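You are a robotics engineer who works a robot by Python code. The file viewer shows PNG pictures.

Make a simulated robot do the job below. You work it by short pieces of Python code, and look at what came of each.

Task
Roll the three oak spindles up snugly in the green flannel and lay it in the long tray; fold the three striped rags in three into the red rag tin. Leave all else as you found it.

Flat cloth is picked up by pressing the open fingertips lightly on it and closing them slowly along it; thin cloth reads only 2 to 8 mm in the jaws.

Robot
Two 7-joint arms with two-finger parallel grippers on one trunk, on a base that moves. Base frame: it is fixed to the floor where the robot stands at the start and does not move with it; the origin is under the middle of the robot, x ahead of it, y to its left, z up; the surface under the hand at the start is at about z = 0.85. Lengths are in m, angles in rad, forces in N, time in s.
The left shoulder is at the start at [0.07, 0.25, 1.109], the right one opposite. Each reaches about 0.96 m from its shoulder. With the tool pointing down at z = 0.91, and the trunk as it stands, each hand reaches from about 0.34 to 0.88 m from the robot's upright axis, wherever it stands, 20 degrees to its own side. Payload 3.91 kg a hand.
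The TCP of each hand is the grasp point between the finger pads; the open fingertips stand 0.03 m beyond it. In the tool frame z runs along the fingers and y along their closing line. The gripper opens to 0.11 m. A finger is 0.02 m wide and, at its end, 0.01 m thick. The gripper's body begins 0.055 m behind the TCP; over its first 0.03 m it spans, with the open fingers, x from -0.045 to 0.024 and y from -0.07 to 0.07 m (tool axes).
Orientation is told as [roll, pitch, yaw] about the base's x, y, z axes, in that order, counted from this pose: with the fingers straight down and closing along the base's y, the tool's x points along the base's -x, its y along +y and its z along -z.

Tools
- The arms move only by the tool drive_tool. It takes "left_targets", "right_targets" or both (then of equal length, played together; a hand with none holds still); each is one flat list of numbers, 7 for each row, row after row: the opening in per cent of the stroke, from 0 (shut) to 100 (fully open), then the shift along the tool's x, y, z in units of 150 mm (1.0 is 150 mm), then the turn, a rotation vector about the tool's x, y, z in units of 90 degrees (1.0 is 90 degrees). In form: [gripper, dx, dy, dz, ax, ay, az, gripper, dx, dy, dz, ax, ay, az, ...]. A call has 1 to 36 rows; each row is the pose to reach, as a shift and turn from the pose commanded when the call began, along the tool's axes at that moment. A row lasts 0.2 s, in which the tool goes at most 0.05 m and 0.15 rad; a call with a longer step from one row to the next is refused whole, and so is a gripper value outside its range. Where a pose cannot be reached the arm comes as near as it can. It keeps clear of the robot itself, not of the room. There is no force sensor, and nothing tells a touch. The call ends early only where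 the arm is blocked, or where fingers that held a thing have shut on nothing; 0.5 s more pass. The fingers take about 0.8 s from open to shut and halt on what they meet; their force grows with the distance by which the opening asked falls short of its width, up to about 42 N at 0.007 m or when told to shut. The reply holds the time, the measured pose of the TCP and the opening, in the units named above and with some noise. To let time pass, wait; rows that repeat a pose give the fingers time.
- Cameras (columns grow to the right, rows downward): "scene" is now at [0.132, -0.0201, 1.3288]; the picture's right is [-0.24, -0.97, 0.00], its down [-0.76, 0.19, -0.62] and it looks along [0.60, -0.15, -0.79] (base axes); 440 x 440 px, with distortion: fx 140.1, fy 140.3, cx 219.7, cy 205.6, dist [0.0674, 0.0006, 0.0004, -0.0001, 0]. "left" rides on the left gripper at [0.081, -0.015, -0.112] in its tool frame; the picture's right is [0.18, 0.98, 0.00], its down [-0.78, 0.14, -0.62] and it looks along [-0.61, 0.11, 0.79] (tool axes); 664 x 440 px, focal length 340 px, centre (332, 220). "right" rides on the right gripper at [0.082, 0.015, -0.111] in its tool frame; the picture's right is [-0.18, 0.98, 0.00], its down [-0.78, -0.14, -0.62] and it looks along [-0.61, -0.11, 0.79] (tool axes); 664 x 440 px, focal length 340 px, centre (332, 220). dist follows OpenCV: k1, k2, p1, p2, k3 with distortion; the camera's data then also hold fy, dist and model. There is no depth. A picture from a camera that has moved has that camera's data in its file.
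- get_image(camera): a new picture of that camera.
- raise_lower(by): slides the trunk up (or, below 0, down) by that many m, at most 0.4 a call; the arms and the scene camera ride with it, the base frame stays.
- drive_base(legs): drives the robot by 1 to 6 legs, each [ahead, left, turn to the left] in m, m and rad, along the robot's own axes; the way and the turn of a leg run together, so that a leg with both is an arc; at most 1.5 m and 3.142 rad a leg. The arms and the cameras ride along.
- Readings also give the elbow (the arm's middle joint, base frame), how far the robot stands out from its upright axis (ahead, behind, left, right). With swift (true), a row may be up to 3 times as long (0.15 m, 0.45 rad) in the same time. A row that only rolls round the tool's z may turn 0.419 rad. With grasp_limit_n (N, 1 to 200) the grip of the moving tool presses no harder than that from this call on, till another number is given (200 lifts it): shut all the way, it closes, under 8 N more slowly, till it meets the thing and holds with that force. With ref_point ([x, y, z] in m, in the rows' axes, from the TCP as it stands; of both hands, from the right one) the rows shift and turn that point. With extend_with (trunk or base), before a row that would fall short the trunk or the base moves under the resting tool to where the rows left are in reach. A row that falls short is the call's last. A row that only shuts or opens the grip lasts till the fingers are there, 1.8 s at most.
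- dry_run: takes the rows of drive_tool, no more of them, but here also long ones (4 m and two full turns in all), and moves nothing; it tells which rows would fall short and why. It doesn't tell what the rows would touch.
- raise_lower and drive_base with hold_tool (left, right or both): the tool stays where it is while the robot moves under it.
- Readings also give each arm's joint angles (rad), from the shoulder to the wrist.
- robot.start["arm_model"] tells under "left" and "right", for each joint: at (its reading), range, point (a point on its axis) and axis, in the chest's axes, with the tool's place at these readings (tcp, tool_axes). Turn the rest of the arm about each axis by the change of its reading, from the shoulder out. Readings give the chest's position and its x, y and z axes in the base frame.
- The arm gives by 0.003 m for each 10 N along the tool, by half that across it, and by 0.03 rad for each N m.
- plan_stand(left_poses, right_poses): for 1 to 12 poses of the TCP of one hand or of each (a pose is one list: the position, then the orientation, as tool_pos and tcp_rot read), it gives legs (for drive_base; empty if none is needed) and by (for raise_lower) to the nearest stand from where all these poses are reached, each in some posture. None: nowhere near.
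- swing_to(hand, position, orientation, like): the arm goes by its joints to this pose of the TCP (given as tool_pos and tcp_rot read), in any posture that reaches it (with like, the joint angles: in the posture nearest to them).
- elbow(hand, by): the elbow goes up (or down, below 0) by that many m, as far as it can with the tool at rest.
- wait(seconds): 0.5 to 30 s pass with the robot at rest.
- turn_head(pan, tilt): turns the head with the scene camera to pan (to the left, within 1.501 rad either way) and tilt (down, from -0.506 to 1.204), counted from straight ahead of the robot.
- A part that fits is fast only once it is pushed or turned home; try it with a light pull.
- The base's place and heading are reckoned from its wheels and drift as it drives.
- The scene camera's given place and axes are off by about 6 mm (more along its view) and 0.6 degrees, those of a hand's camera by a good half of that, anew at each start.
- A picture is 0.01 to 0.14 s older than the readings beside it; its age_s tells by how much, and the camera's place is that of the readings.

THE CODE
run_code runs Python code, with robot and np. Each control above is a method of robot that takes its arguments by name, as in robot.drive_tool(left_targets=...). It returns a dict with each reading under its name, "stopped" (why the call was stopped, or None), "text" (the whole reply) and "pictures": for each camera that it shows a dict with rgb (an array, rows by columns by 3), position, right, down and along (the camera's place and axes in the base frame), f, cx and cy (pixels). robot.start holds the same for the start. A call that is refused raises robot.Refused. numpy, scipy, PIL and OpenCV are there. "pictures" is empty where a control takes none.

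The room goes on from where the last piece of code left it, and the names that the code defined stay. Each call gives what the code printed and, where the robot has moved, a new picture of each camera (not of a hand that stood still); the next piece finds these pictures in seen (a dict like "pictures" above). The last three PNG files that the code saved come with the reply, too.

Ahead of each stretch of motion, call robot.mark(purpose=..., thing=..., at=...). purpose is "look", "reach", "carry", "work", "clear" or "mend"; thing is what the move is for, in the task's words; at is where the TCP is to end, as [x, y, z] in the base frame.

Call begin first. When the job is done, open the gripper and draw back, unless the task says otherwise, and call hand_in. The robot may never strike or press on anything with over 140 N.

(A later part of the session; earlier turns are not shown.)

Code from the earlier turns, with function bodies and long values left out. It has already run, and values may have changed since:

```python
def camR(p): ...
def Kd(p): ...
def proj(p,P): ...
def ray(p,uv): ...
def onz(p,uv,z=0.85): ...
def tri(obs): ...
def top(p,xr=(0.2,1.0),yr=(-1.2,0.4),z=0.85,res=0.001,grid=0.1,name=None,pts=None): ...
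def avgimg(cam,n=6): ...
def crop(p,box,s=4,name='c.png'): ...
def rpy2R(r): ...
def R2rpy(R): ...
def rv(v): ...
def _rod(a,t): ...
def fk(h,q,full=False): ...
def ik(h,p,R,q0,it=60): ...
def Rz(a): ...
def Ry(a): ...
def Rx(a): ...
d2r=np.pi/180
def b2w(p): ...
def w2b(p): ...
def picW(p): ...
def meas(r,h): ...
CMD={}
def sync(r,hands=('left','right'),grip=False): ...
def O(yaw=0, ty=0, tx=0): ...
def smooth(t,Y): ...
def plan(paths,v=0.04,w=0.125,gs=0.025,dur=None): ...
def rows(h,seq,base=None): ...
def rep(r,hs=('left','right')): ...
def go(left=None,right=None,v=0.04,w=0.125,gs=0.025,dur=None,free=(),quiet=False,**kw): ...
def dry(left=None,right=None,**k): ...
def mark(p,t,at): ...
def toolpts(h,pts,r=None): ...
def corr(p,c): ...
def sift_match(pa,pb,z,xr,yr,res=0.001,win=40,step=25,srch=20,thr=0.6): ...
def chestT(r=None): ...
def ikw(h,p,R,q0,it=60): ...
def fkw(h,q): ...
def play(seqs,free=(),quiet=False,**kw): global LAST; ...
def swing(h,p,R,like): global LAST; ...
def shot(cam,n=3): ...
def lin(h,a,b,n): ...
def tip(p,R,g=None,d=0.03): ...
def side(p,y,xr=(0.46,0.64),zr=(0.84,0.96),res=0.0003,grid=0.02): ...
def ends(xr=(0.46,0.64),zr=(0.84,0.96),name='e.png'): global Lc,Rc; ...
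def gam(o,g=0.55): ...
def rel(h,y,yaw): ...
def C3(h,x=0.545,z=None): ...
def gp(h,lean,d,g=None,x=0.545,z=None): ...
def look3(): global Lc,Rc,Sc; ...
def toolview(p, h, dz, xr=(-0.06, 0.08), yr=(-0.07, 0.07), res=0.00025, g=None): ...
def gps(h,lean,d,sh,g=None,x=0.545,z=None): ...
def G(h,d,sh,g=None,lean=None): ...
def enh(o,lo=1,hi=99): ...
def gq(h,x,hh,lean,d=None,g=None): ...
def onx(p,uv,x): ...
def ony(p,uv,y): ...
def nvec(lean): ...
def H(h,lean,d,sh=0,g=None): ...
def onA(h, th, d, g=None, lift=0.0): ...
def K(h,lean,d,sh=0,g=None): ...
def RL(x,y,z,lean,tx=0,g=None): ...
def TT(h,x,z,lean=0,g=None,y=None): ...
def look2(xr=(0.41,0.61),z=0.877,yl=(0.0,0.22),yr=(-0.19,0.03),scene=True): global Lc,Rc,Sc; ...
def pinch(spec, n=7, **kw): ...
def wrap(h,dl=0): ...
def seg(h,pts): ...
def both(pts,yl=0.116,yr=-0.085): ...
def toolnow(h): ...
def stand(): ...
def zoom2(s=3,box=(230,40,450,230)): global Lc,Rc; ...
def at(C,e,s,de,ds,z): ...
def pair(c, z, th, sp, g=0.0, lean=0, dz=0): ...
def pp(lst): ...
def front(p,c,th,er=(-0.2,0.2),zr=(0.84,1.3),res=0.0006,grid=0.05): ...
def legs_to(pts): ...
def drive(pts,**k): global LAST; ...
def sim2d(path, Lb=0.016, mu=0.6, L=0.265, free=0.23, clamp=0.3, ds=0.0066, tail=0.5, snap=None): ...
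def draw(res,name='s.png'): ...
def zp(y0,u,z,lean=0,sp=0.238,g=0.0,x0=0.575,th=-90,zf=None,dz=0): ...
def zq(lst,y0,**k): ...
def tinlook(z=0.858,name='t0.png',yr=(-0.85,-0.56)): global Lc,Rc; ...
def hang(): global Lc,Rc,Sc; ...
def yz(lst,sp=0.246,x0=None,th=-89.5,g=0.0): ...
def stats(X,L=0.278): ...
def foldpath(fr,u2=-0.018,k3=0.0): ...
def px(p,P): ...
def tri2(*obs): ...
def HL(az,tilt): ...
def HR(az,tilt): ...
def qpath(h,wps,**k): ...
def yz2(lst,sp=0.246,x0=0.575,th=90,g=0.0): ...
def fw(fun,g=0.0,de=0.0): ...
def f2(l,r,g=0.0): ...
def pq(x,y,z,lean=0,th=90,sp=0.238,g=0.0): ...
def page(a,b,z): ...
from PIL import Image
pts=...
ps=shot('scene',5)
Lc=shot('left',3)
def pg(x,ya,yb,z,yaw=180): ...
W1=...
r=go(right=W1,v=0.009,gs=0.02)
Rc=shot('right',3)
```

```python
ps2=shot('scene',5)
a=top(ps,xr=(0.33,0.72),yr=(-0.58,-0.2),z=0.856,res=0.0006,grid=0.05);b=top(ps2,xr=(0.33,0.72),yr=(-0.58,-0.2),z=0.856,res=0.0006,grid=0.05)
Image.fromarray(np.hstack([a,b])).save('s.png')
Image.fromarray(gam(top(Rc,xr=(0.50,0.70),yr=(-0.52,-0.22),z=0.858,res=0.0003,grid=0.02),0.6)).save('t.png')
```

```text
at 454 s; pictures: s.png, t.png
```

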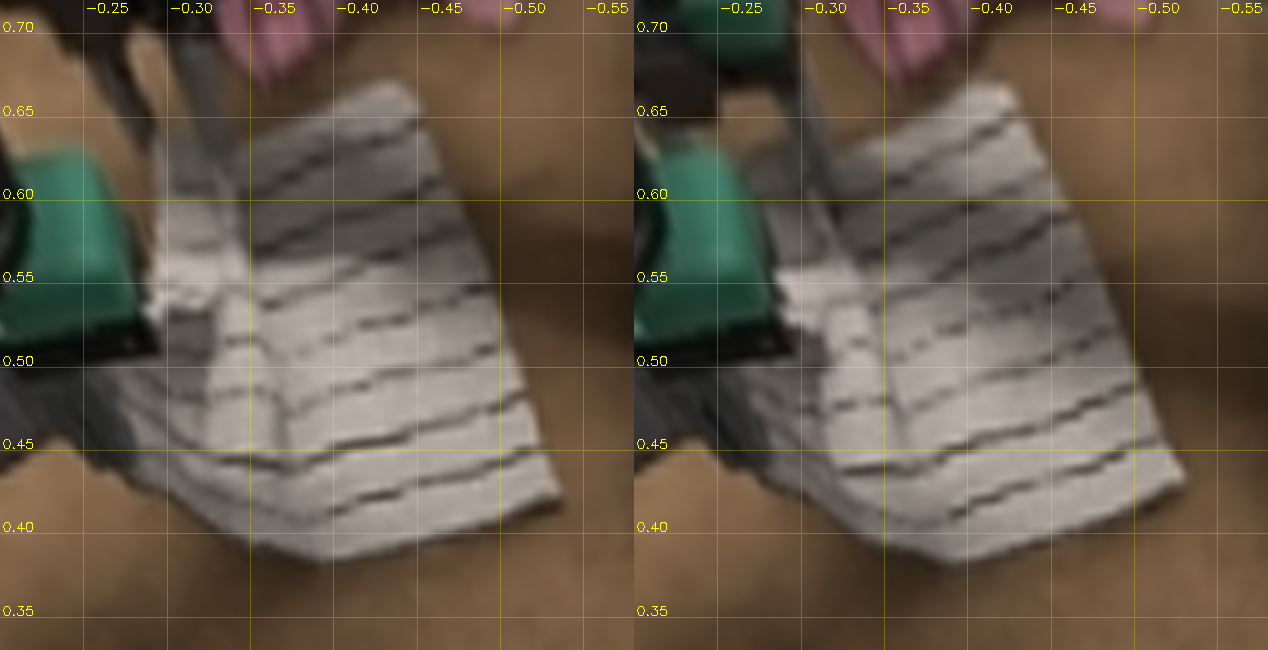

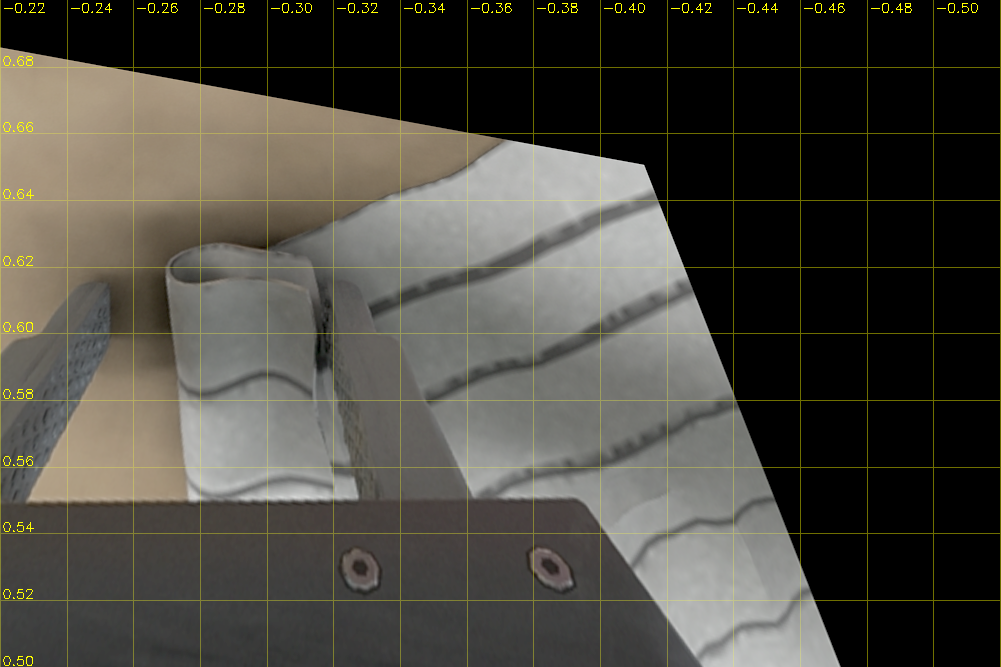

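```python
def Rxx(a): c,s=np.cos(a),np.sin(a);return np.array([[1,0,0],[0,c,-s],[0,s,c]])
def pg2(x,ya,yb,za,zb,yaw=180):
    a=np.arctan2(zb-za,yb-ya+0.01);t=(yaw-180)*d2r
    return tip([x,(ya+yb)/2,(za+zb)/2],Rz(t)@Rxx(a)@O(180),(yb-ya))
W1=[pg2(0.606,-0.324,-0.256,0.880,0.881),pg2(0.607,-0.325,-0.296,0.882,0.884),pg2(0.607,-0.325,-0.296,0.860,0.862)]
W2=[pg2(0.607,-0.325,-0.296,0.8512,0.8532)]
W3=[pg2(0.606,-0.325,-0.278,0.8512,0.8532,183),pg2(0.604,-0.325,-0.260,0.8512,0.8532,186)]
r=dry(right=W1+W2+W3)
mark('mend','white striped rag',[0.604,-0.292,0.882])
r=go(right=W1+W2,v=0.012,gs=0.02)
Ra=shot('right',2)
r=go(right=W3,v=0.004,gs=0.007)
Rc=shot('right',3)
Image.fromarray(gam(np.hstack([crop(Ra,(240,70,450,260),3,None),crop(Rc,(240,70,450,260),3,None)]),0.7)).save('c.png')
```

```text
5 rows; every row is in reach
t 455.7 rows 7
right pos [ 0.6072 -0.3109  0.8847] err mm [0.2 1.1 2.5] rot err [-0.    -0.003 -0.002] grip 0.0293 q [ 1.43 -0.15 -1.73  0.93  1.55 -1.32 -1.92]
t 457.2 rows 6
right pos [ 0.6044 -0.2928  0.8839] err mm [0.3 0.5 1.7] rot err [-0.007 -0.008  0.001] grip 0.0654 q [ 1.42 -0.22 -1.73  0.84  1.54 -1.36 -2.05]
at 457 s; pictures: scene, right, c.png
```

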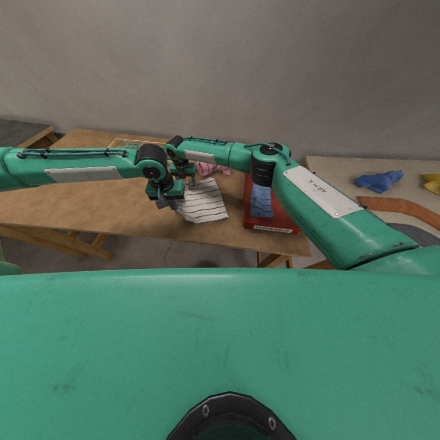

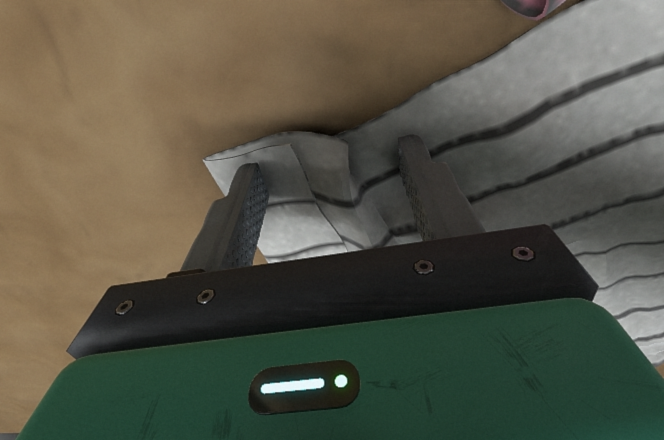

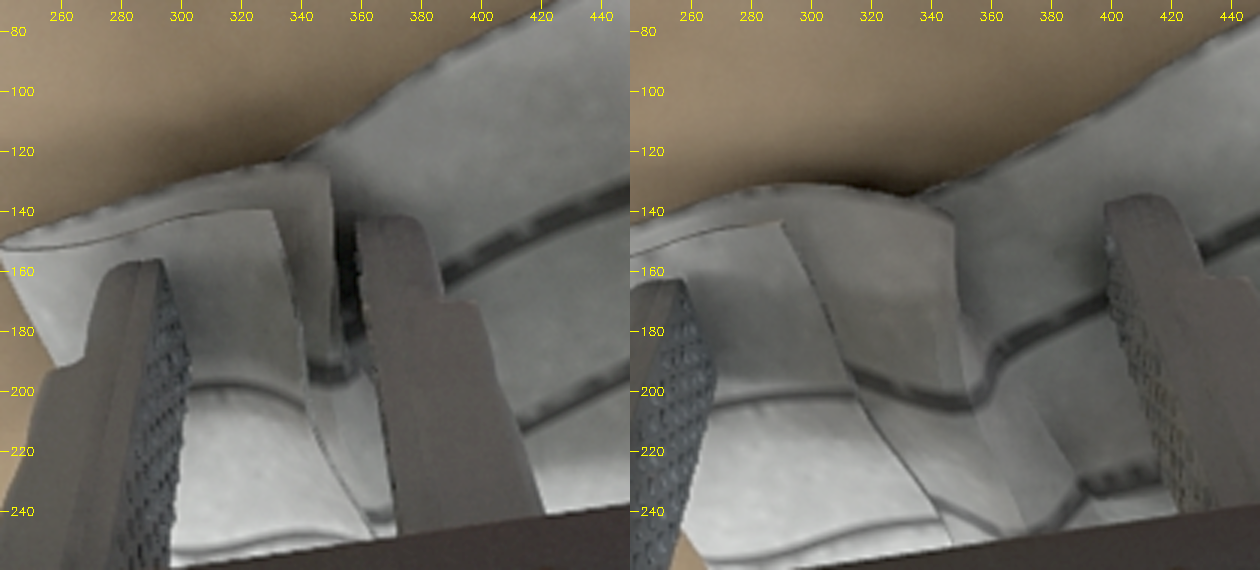

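```python
for h in ('left','right'):
    p,R,g=CMD[h]; print(h,np.round(p+0.03*R[:,2],4),g)
Rc=shot('right',4)
Image.fromarray(gam(crop(Rc,(180,80,460,280),5,None),0.7)).save('c.png')
Image.fromarray(gam(top(Rc,xr=(0.54,0.68),yr=(-0.42,-0.20),z=0.857,res=0.0002,grid=0.02),0.6)).save('t.png')
ps=shot('scene',5);crop(ps,(150,130,250,230),10,'s.png')
```

```text
left [ 0.392 -0.31   0.95 ] 0.0
right [ 0.604  -0.2925  0.8522] 0.065
at 457 s; pictures: c.png, t.png, s.png
```

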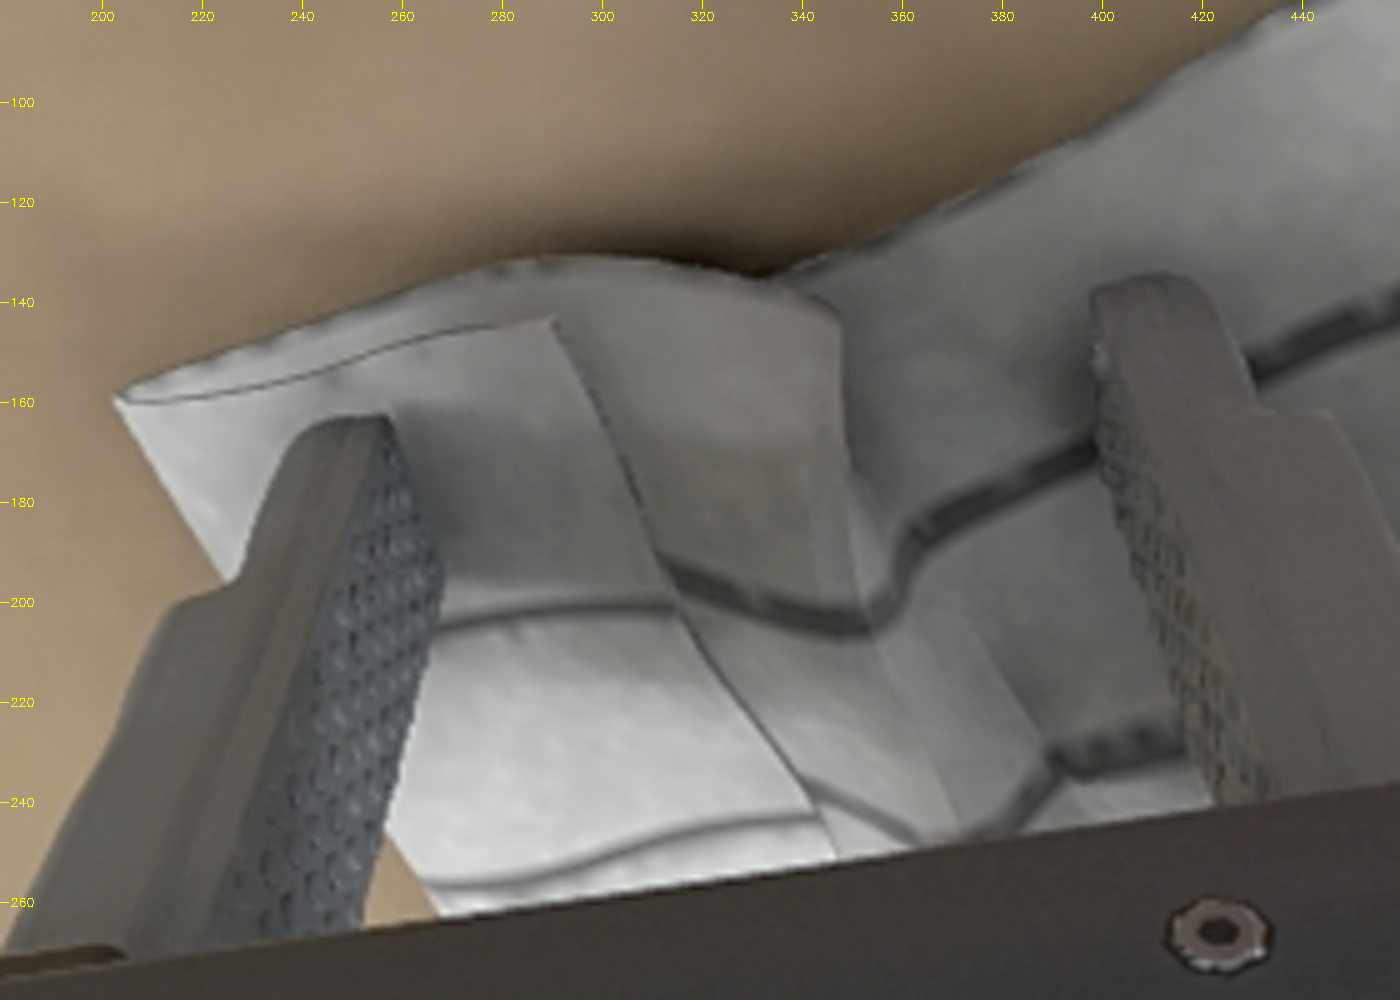

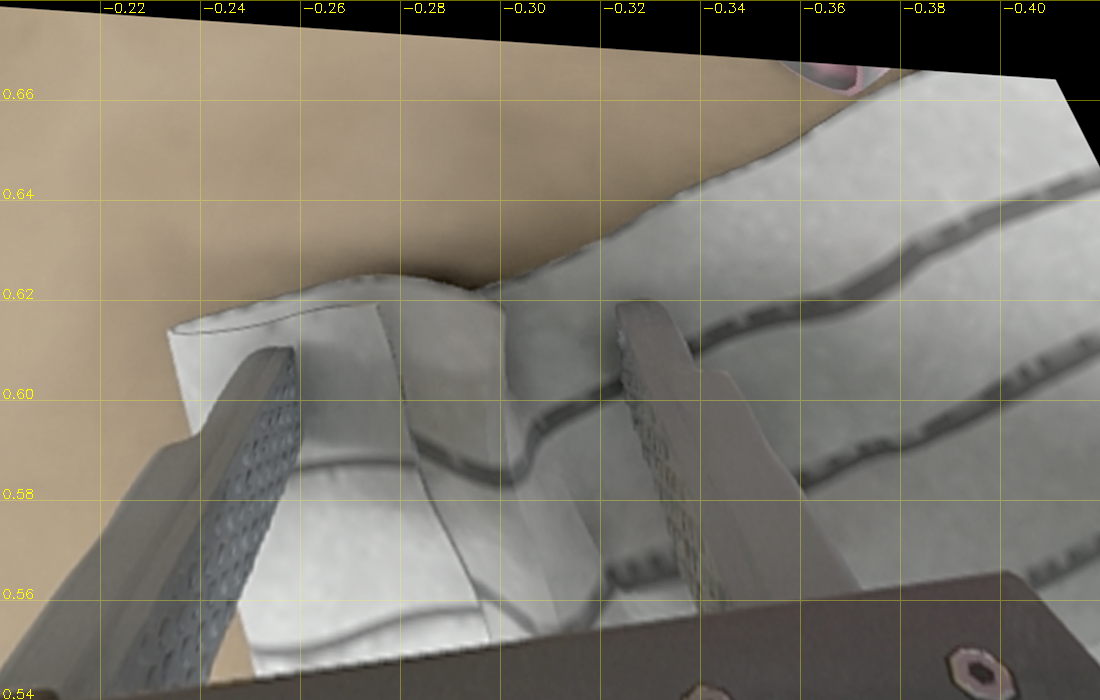

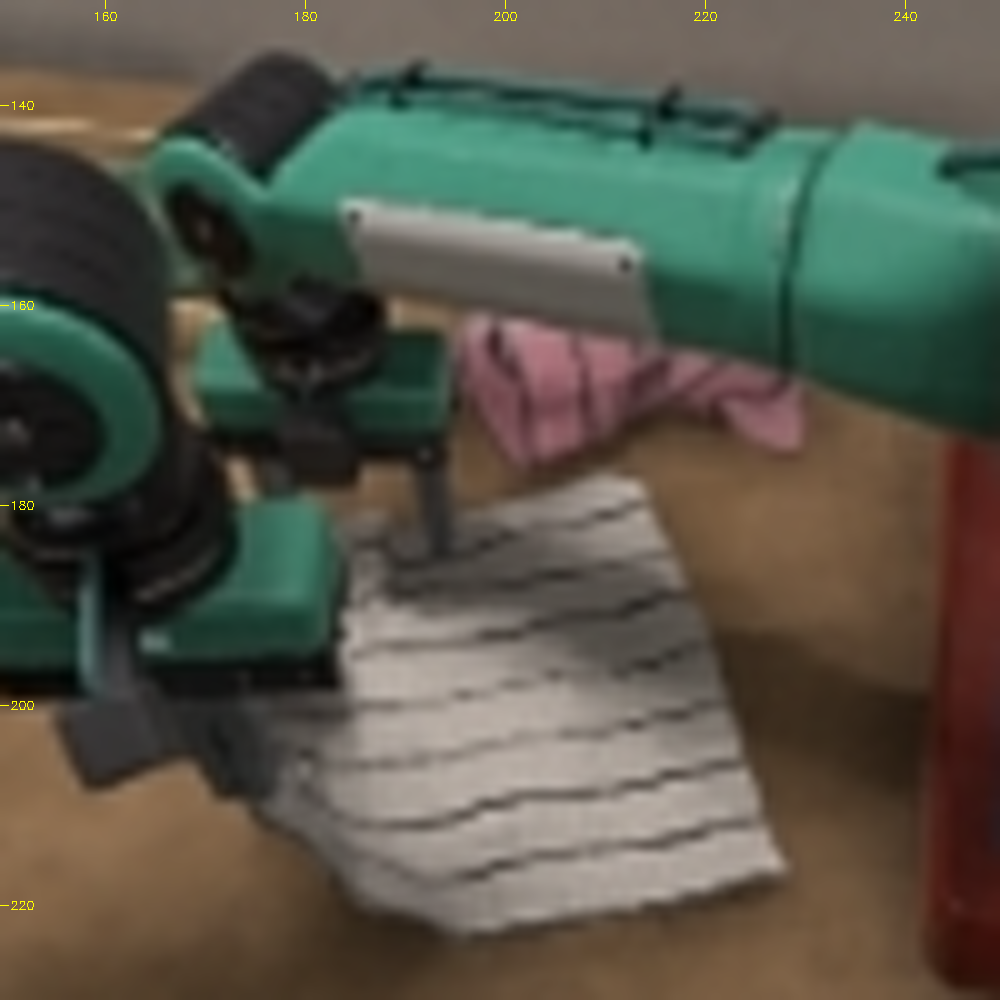

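```python
def sc(x,ya,za,g,a,yaw=186):
    # lower (-y) finger's inner tip edge at (x,ya,za); hand tilted by a deg, body toward -y
    R=Rz((yaw-180)*d2r)@Rxx(a*d2r)@O(180);n=-R[:,1]
    return tip(np.array([x,ya,za])+n*g/2,R,g)
W3=[pg2(0.604,-0.325,-0.260,0.8496,0.8542,186),pg2(0.602,-0.325,-0.236,0.8496,0.8542,188)]
W4=[sc(0.608,-0.325,0.853,0.085,12,188),sc(0.608,-0.325,0.858,0.06,28,188),sc(0.607,-0.322,0.8635,0.045,40,188)]
r=dry(right=W3+W4)
print([np.round(w[0],3) for w in W3+W4])
mark('mend','white striped rag',[0.604,-0.32,0.90])
r=go(right=W3,v=0.004,gs=0.007)
Ra=shot('right',2)
Image.fromarray(gam(top(Ra,xr=(0.54,0.68),yr=(-0.42,-0.18),z=0.857,res=0.0002,grid=0.02),0.6)).save('t.png')
```

```text
7 rows; every row is in reach
[array([ 0.604, -0.294,  0.882]), array([ 0.602, -0.282,  0.882]), array([ 0.603, -0.29 ,  0.891]), array([ 0.606, -0.313,  0.899]), array([ 0.607, -0.324,  0.901])]
t 459.5 rows 4
right pos [ 0.6023 -0.2812  0.8844] err mm [0.1 0.7 2.5] rot err [-0.018 -0.007  0.001] grip 0.0888 q [ 1.41 -0.26 -1.72  0.79  1.54 -1.36 -2.09]
at 460 s; pictures: scene, right, t.png
```

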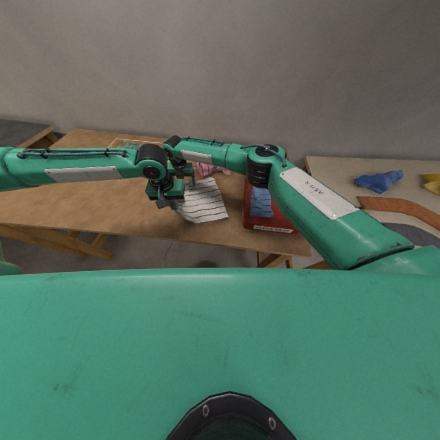

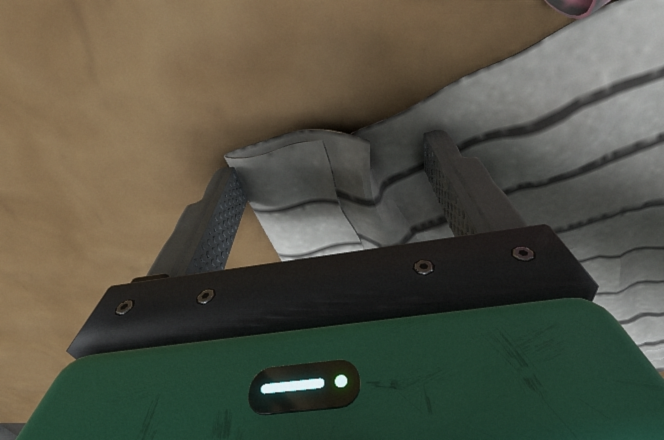

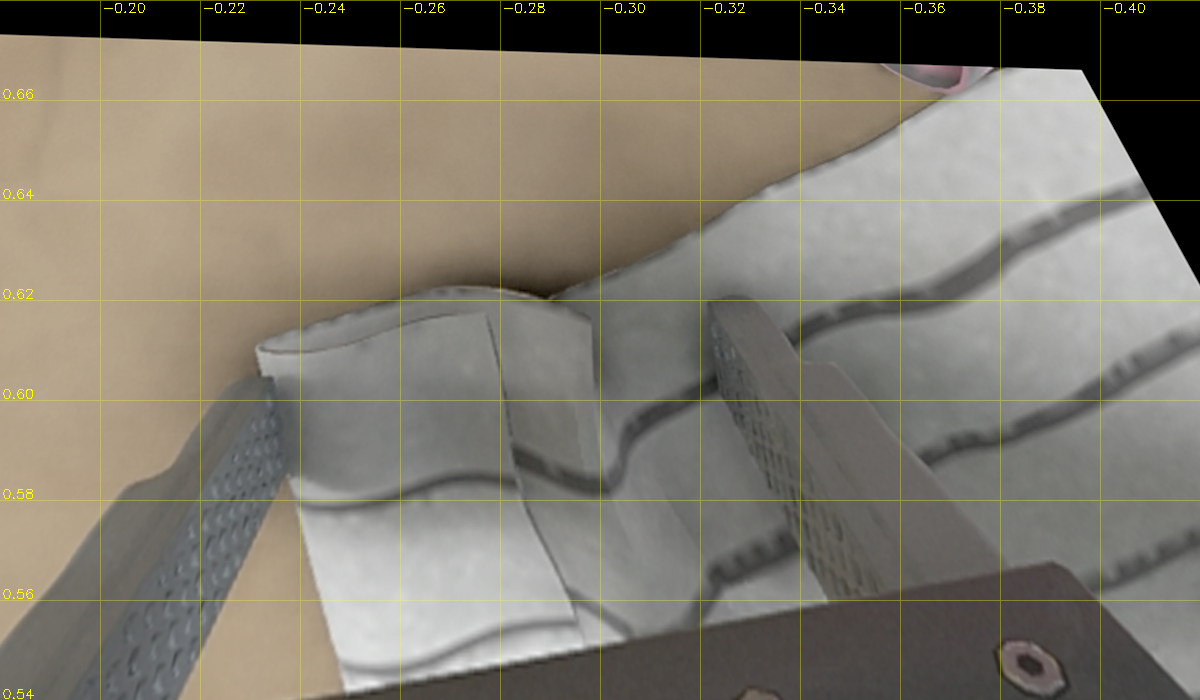

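```python
W4=[sc(0.608,-0.325,0.854,0.085,12,188),sc(0.608,-0.325,0.859,0.06,26,188),sc(0.607,-0.323,0.8635,0.05,38,188)]
mark('reach','white striped rag',[0.604,-0.32,0.90])
r=go(right=W4,v=0.02,gs=0.02)
Rc=shot('right',3)
Image.fromarray(gam(crop(Rc,(220,60,500,260),5,None),0.7)).save('c.png')
```

```text
t 461.0 rows 5
right pos [ 0.6067 -0.3207  0.9022] err mm [-0.1  1.1 -0.3] rot err [-0.    -0.    -0.004] grip 0.0503 q [ 1.26  0.14 -1.5   1.22  1.66 -0.92 -2.22]
at 461 s; pictures: scene, right, c.png
```

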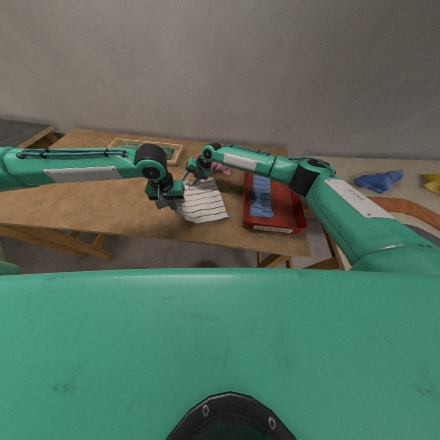

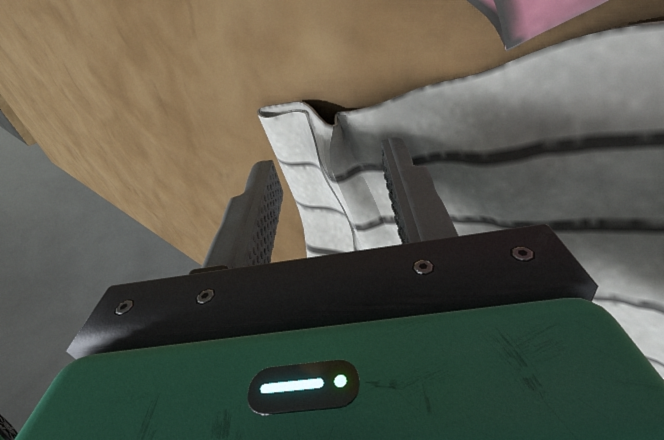

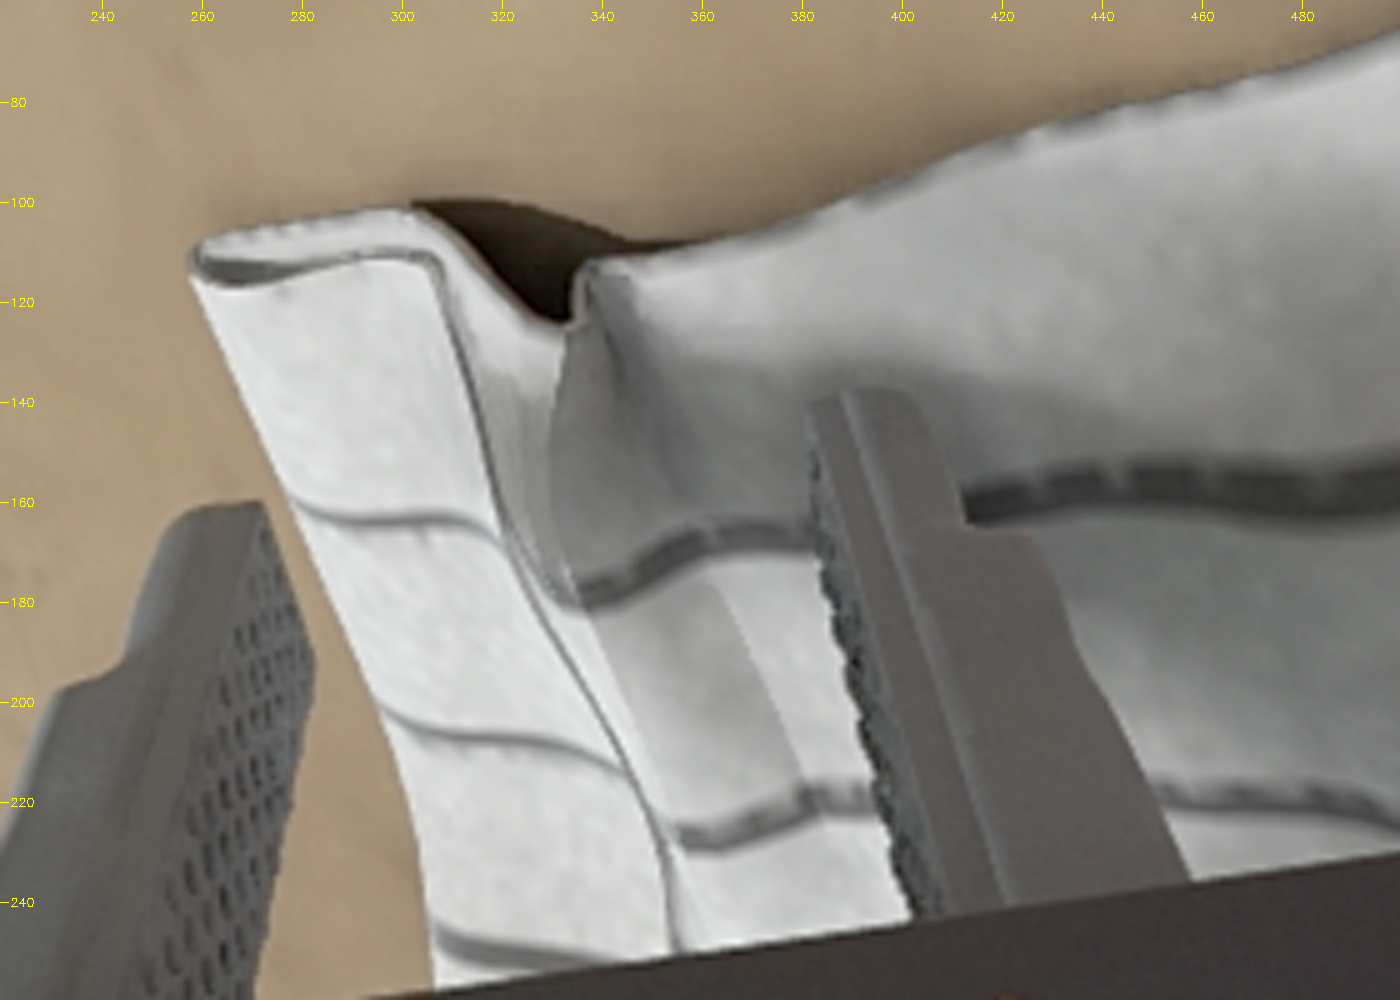

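```python
pl0,Rl0,_=CMD['left']
mark('mend','white striped rag',[0.39,-0.30,1.02])
r=go(right=[sc(0.607,-0.323,0.8565,0.05,38,188)],v=0.01)
r=go(left=[(pl0+[-0.002,0.012,0.042],Rl0,0.0)],v=0.012)
Rc=shot('right',3)
Image.fromarray(gam(crop(Rc,(220,60,500,260),5,None),0.7)).save('c.png')
ps=shot('scene',5);crop(ps,(150,140,250,240),8,'s.png')
```

```text
t 461.4 rows 1
right pos [ 0.6069 -0.3216  0.8992] err mm [0.1 0.2 3.7] rot err [ 0.002  0.    -0.005] grip 0.0498 q [ 1.26  0.14 -1.5   1.22  1.66 -0.92 -2.22]
t 462.6 rows 4
left pos [ 0.3903 -0.2971  1.0223] err mm [0.3 0.9 0.3] rot err [-0.003  0.004  0.001] grip 0.0021 q [ 1.58  0.91 -1.57  2.26  1.58 -1.57  1.41]
at 463 s; pictures: scene, right, left, c.png, s.png
```

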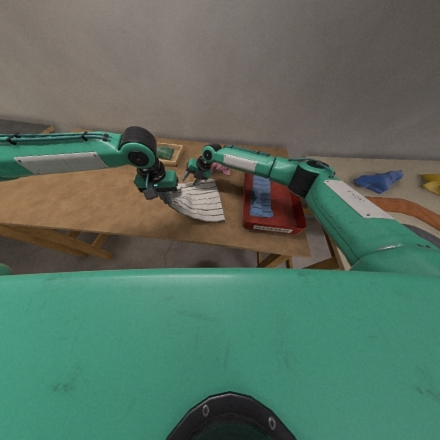

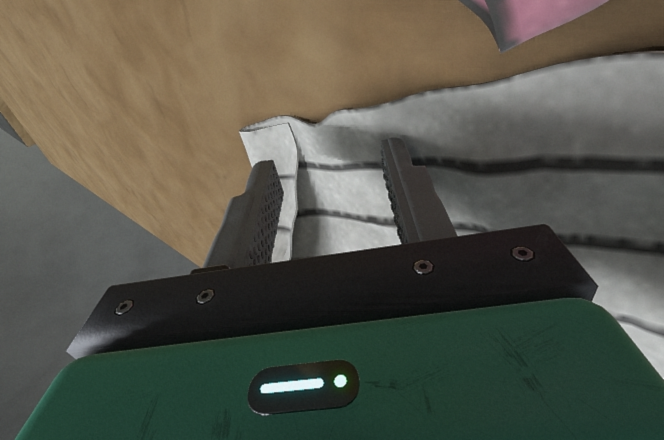

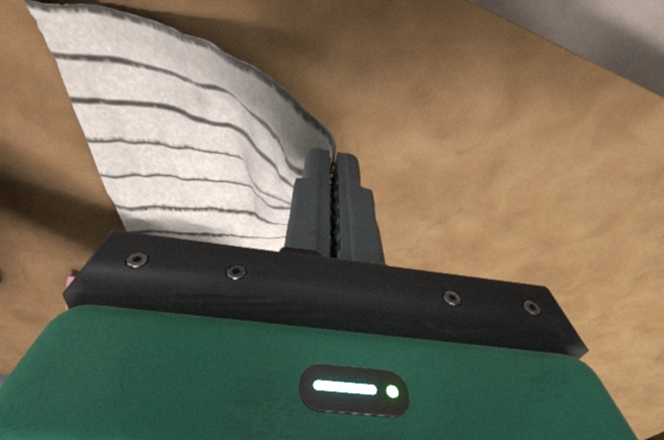

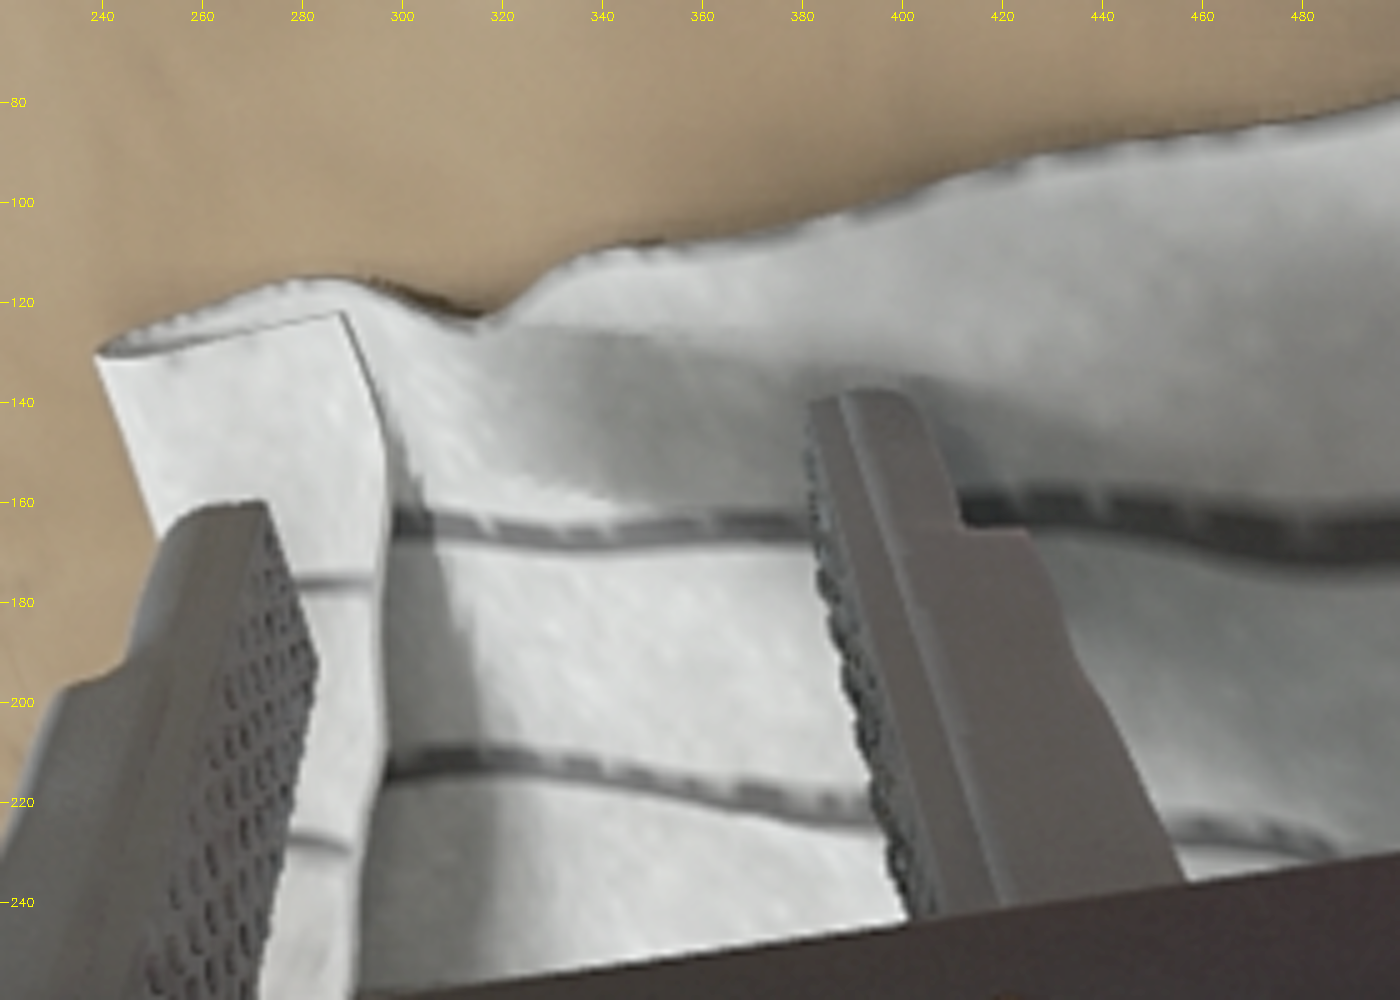

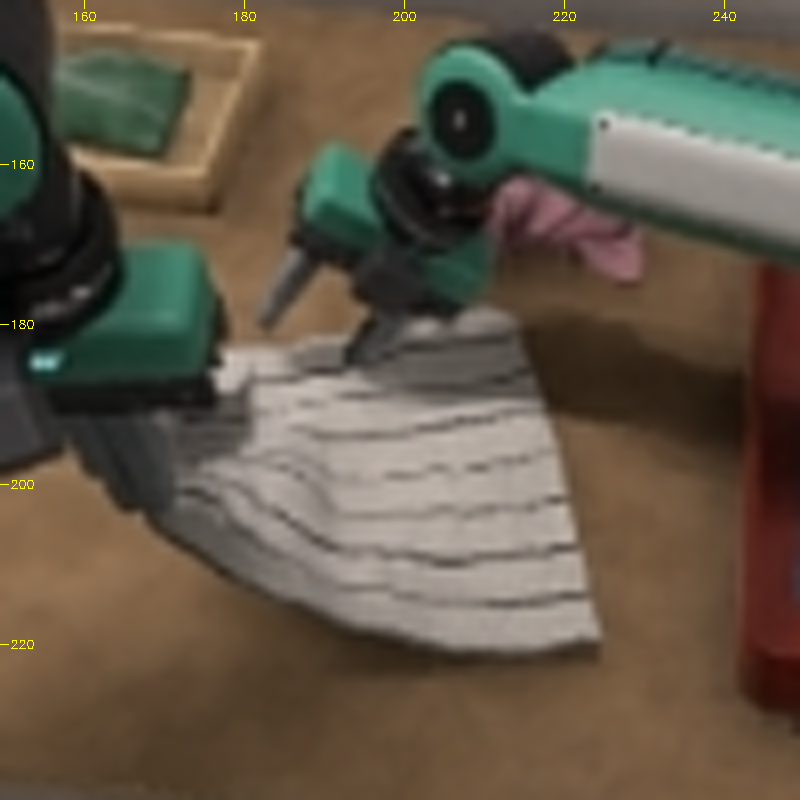

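```python
Ra=Rc
pl0,Rl0,_=CMD['left']
r=go(left=[(pl0+[-0.002,0.0,0.016],Rl0,0.0)],v=0.008)
Rc=shot('right',3)
Image.fromarray(gam(crop(Rc,(200,60,480,260),5,None),0.7)).save('c.png')
print('cam',np.round(Rc['position'],3))
for nm,uv in dict(fold=(238,130),corner=(288,123),s1=(296,176),s2=(290,230),t1=(300,165),t2=(300,213)).items():
    print(nm,[onz(Ra,uv,z)[0,:2].round(3) for z in (0.856,0.866,0.876,0.886)])
```

```text
t 463.7 rows 3
left pos [ 0.3884 -0.298   1.0377] err mm [ 0.4 -0.  -0.3] rot err [-0.004  0.003  0.001] grip 0.0021 q [ 1.6   0.91 -1.54  2.27  1.62 -1.6   1.41]
cam [ 0.697 -0.391  0.979]
fold [array([ 0.588, -0.207]), array([ 0.597, -0.222]), array([ 0.606, -0.237]), array([ 0.615, -0.252])]
corner [array([ 0.606, -0.258]), array([ 0.614, -0.268]), array([ 0.621, -0.279]), array([ 0.629, -0.29 ])]
s1 [array([ 0.569, -0.257]), array([ 0.579, -0.267]), array([ 0.59 , -0.278]), array([ 0.6  , -0.289])]
s2 [array([ 0.51 , -0.239]), array([ 0.525, -0.251]), array([ 0.54 , -0.263]), array([ 0.555, -0.276])]
t1 [array([ 0.579, -0.262]), array([ 0.589, -0.272]), array([ 0.598, -0.283]), array([ 0.608, -0.293])]
t2 [array([ 0.535, -0.254]), array([ 0.549, -0.265]), array([ 0.562, -0.276]), array([ 0.575, -0.287])]
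at 464 s; pictures: scene, left, c.png
```

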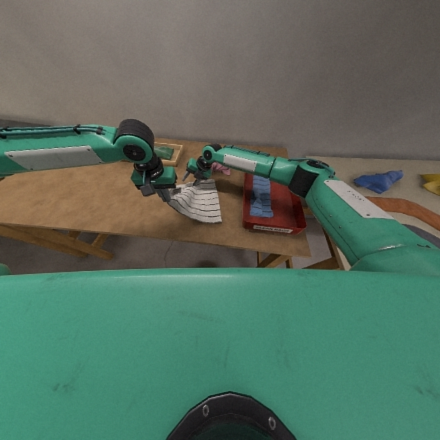

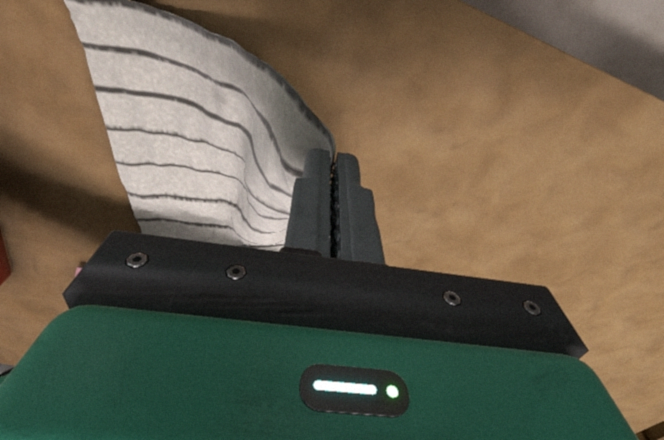

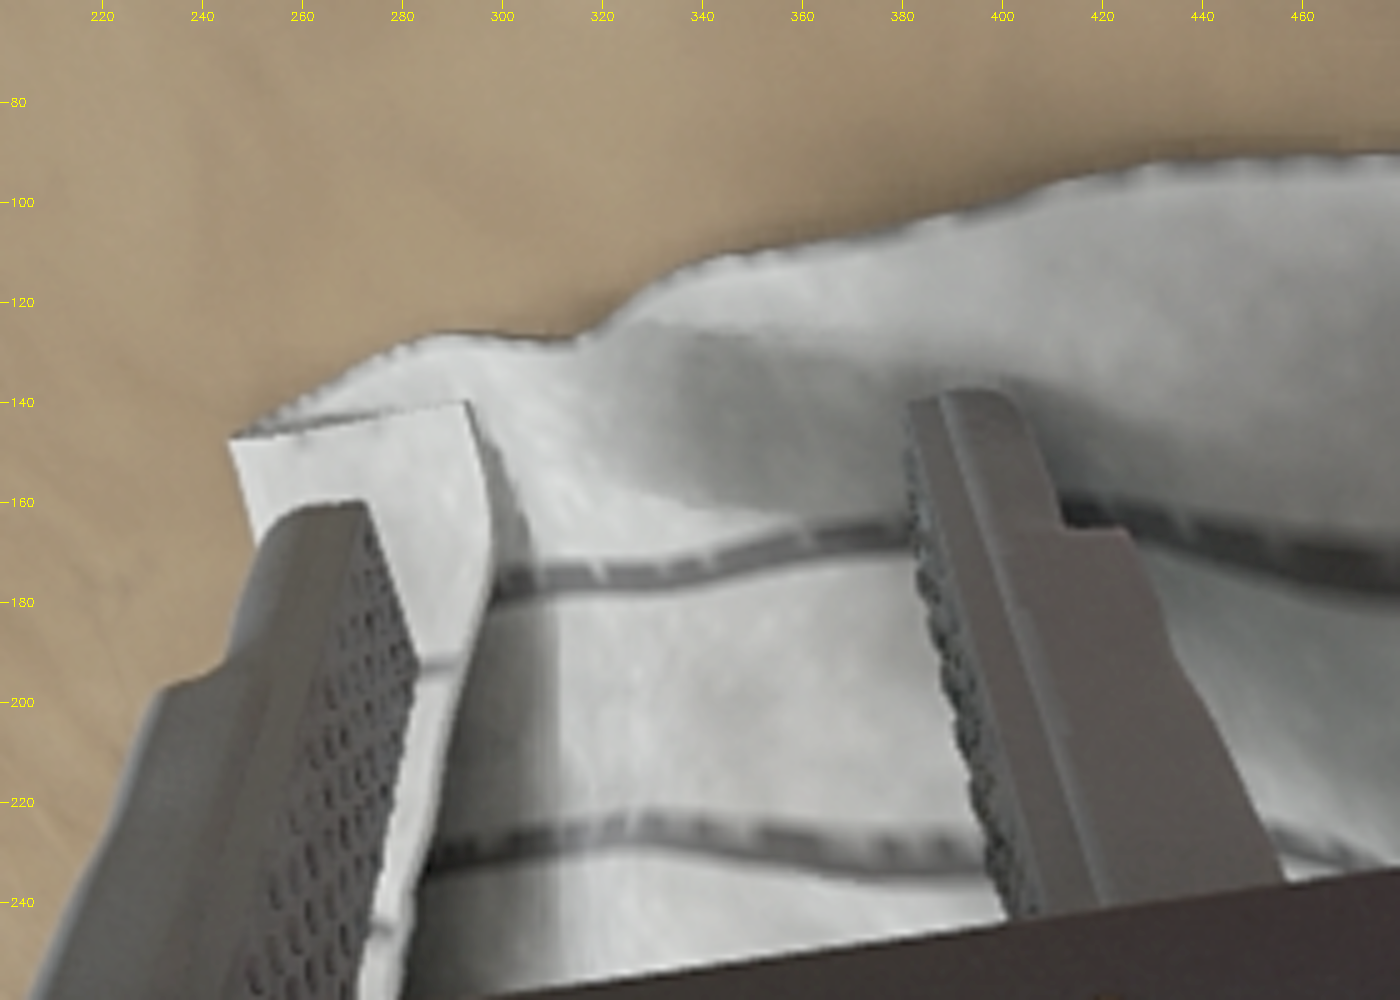

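```python
Ra=Rc
mark('reach','white striped rag',[0.56,-0.275,0.90])
r=go(right=[sc(0.606,-0.322,0.8645,0.05,38,188),sc(0.585,-0.305,0.866,0.05,36,188),sc(0.562,-0.290,0.865,0.05,34,188)],v=0.012)
Rc=shot('right',3)
Image.fromarray(gam(crop(Rc,(200,20,480,260),4,None),0.7)).save('c.png')
ps=shot('scene',5);crop(ps,(150,140,250,240),8,'s.png')
```

```text
t 465.5 rows 6
right pos [ 0.5613 -0.2858  0.9039] err mm [-0.1  0.3  0. ] rot err [-0.001 -0.     0.001] grip 0.0503 q [ 1.29  0.08 -1.56  1.28  1.56 -0.94 -2.03]
at 465 s; pictures: scene, right, c.png, s.png
```

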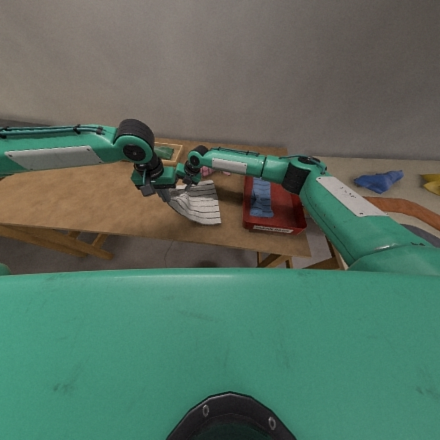

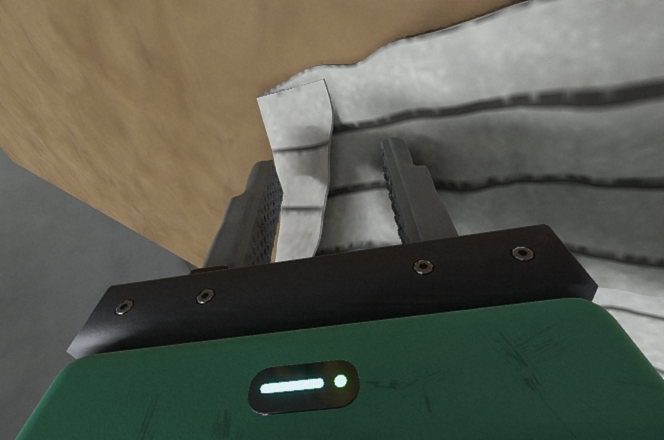

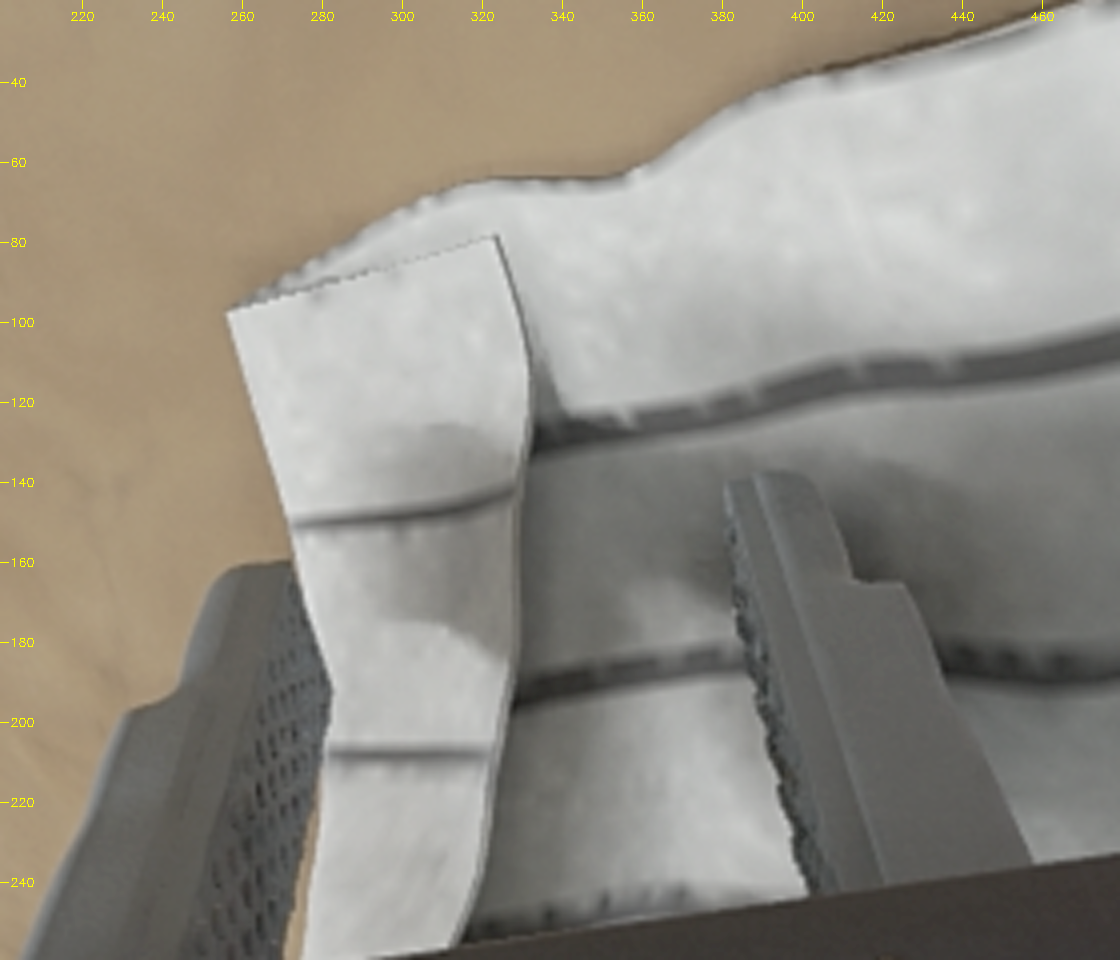

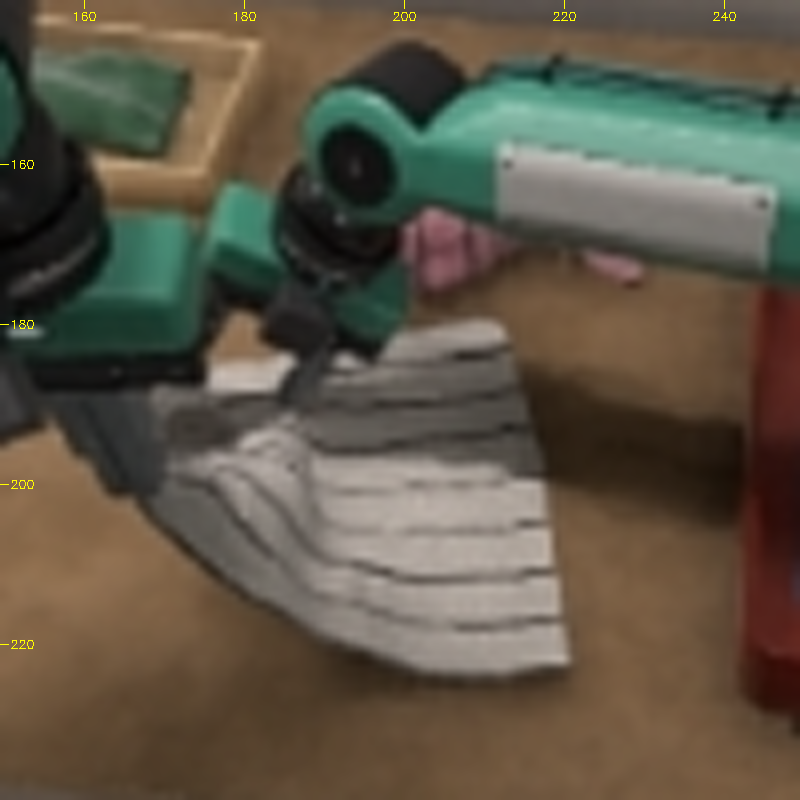

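```python
for nm,a,b in [('fold',(245,147),(256,97)),('corner',(293,140),(323.5,78.5)),('s1',(291,192),(328,141)),('s2',(279,245),(322,208))]:
    print(nm,tri([(Ra,a),(Rc,b)]))
print(onz(Rc,(272,150),0.857),onz(Rc,(334,128),0.856),onz(Rc,(329,194),0.857))
```

```text
fold (array([ 0.5646, -0.1917,  0.8442]), [array([-1. , -0.6]), array([1.1, 0.8])])
corner (array([ 0.5816, -0.2398,  0.8381]), [array([-0.5, -0.4]), array([0.6, 0.6])])
s1 (array([ 0.5624, -0.2584,  0.8645]), [array([-0.1, -0.1]), array([0.1, 0.1])])
s2 (array([ 0.5468, -0.273 ,  0.8942]), [array([0.6, 1.1]), array([-0.9, -1.3])])
[[ 0.5389 -0.2088  0.857 ]] [[ 0.5652 -0.2567  0.856 ]] [[ 0.5196 -0.2507  0.857 ]]
at 465 s; pictures: none, as the robot has not moved
```

```python
W=[sc(0.551,-0.275,0.8625,0.05,34,190),sc(0.550,-0.250,0.8620,0.05,34,192),sc(0.556,-0.236,0.865,0.045,32,194)]
r=dry(right=W)
r=go(right=W,v=0.007)
Rc=shot('right',3)
Image.fromarray(gam(crop(Rc,(220,60,480,260),4,None),0.7)).save('c.png')
```

```text
2 rows; every row is in reach
t 467.9 rows 9
right pos [ 0.5554 -0.232   0.9017] err mm [ 0.1  0.9 -0.7] rot err [-0.007 -0.004  0.   ] grip 0.0454 q [ 1.3  -0.09 -1.55  1.08  1.62 -1.01 -2.19]
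at 468 s; pictures: scene, right, c.png
```

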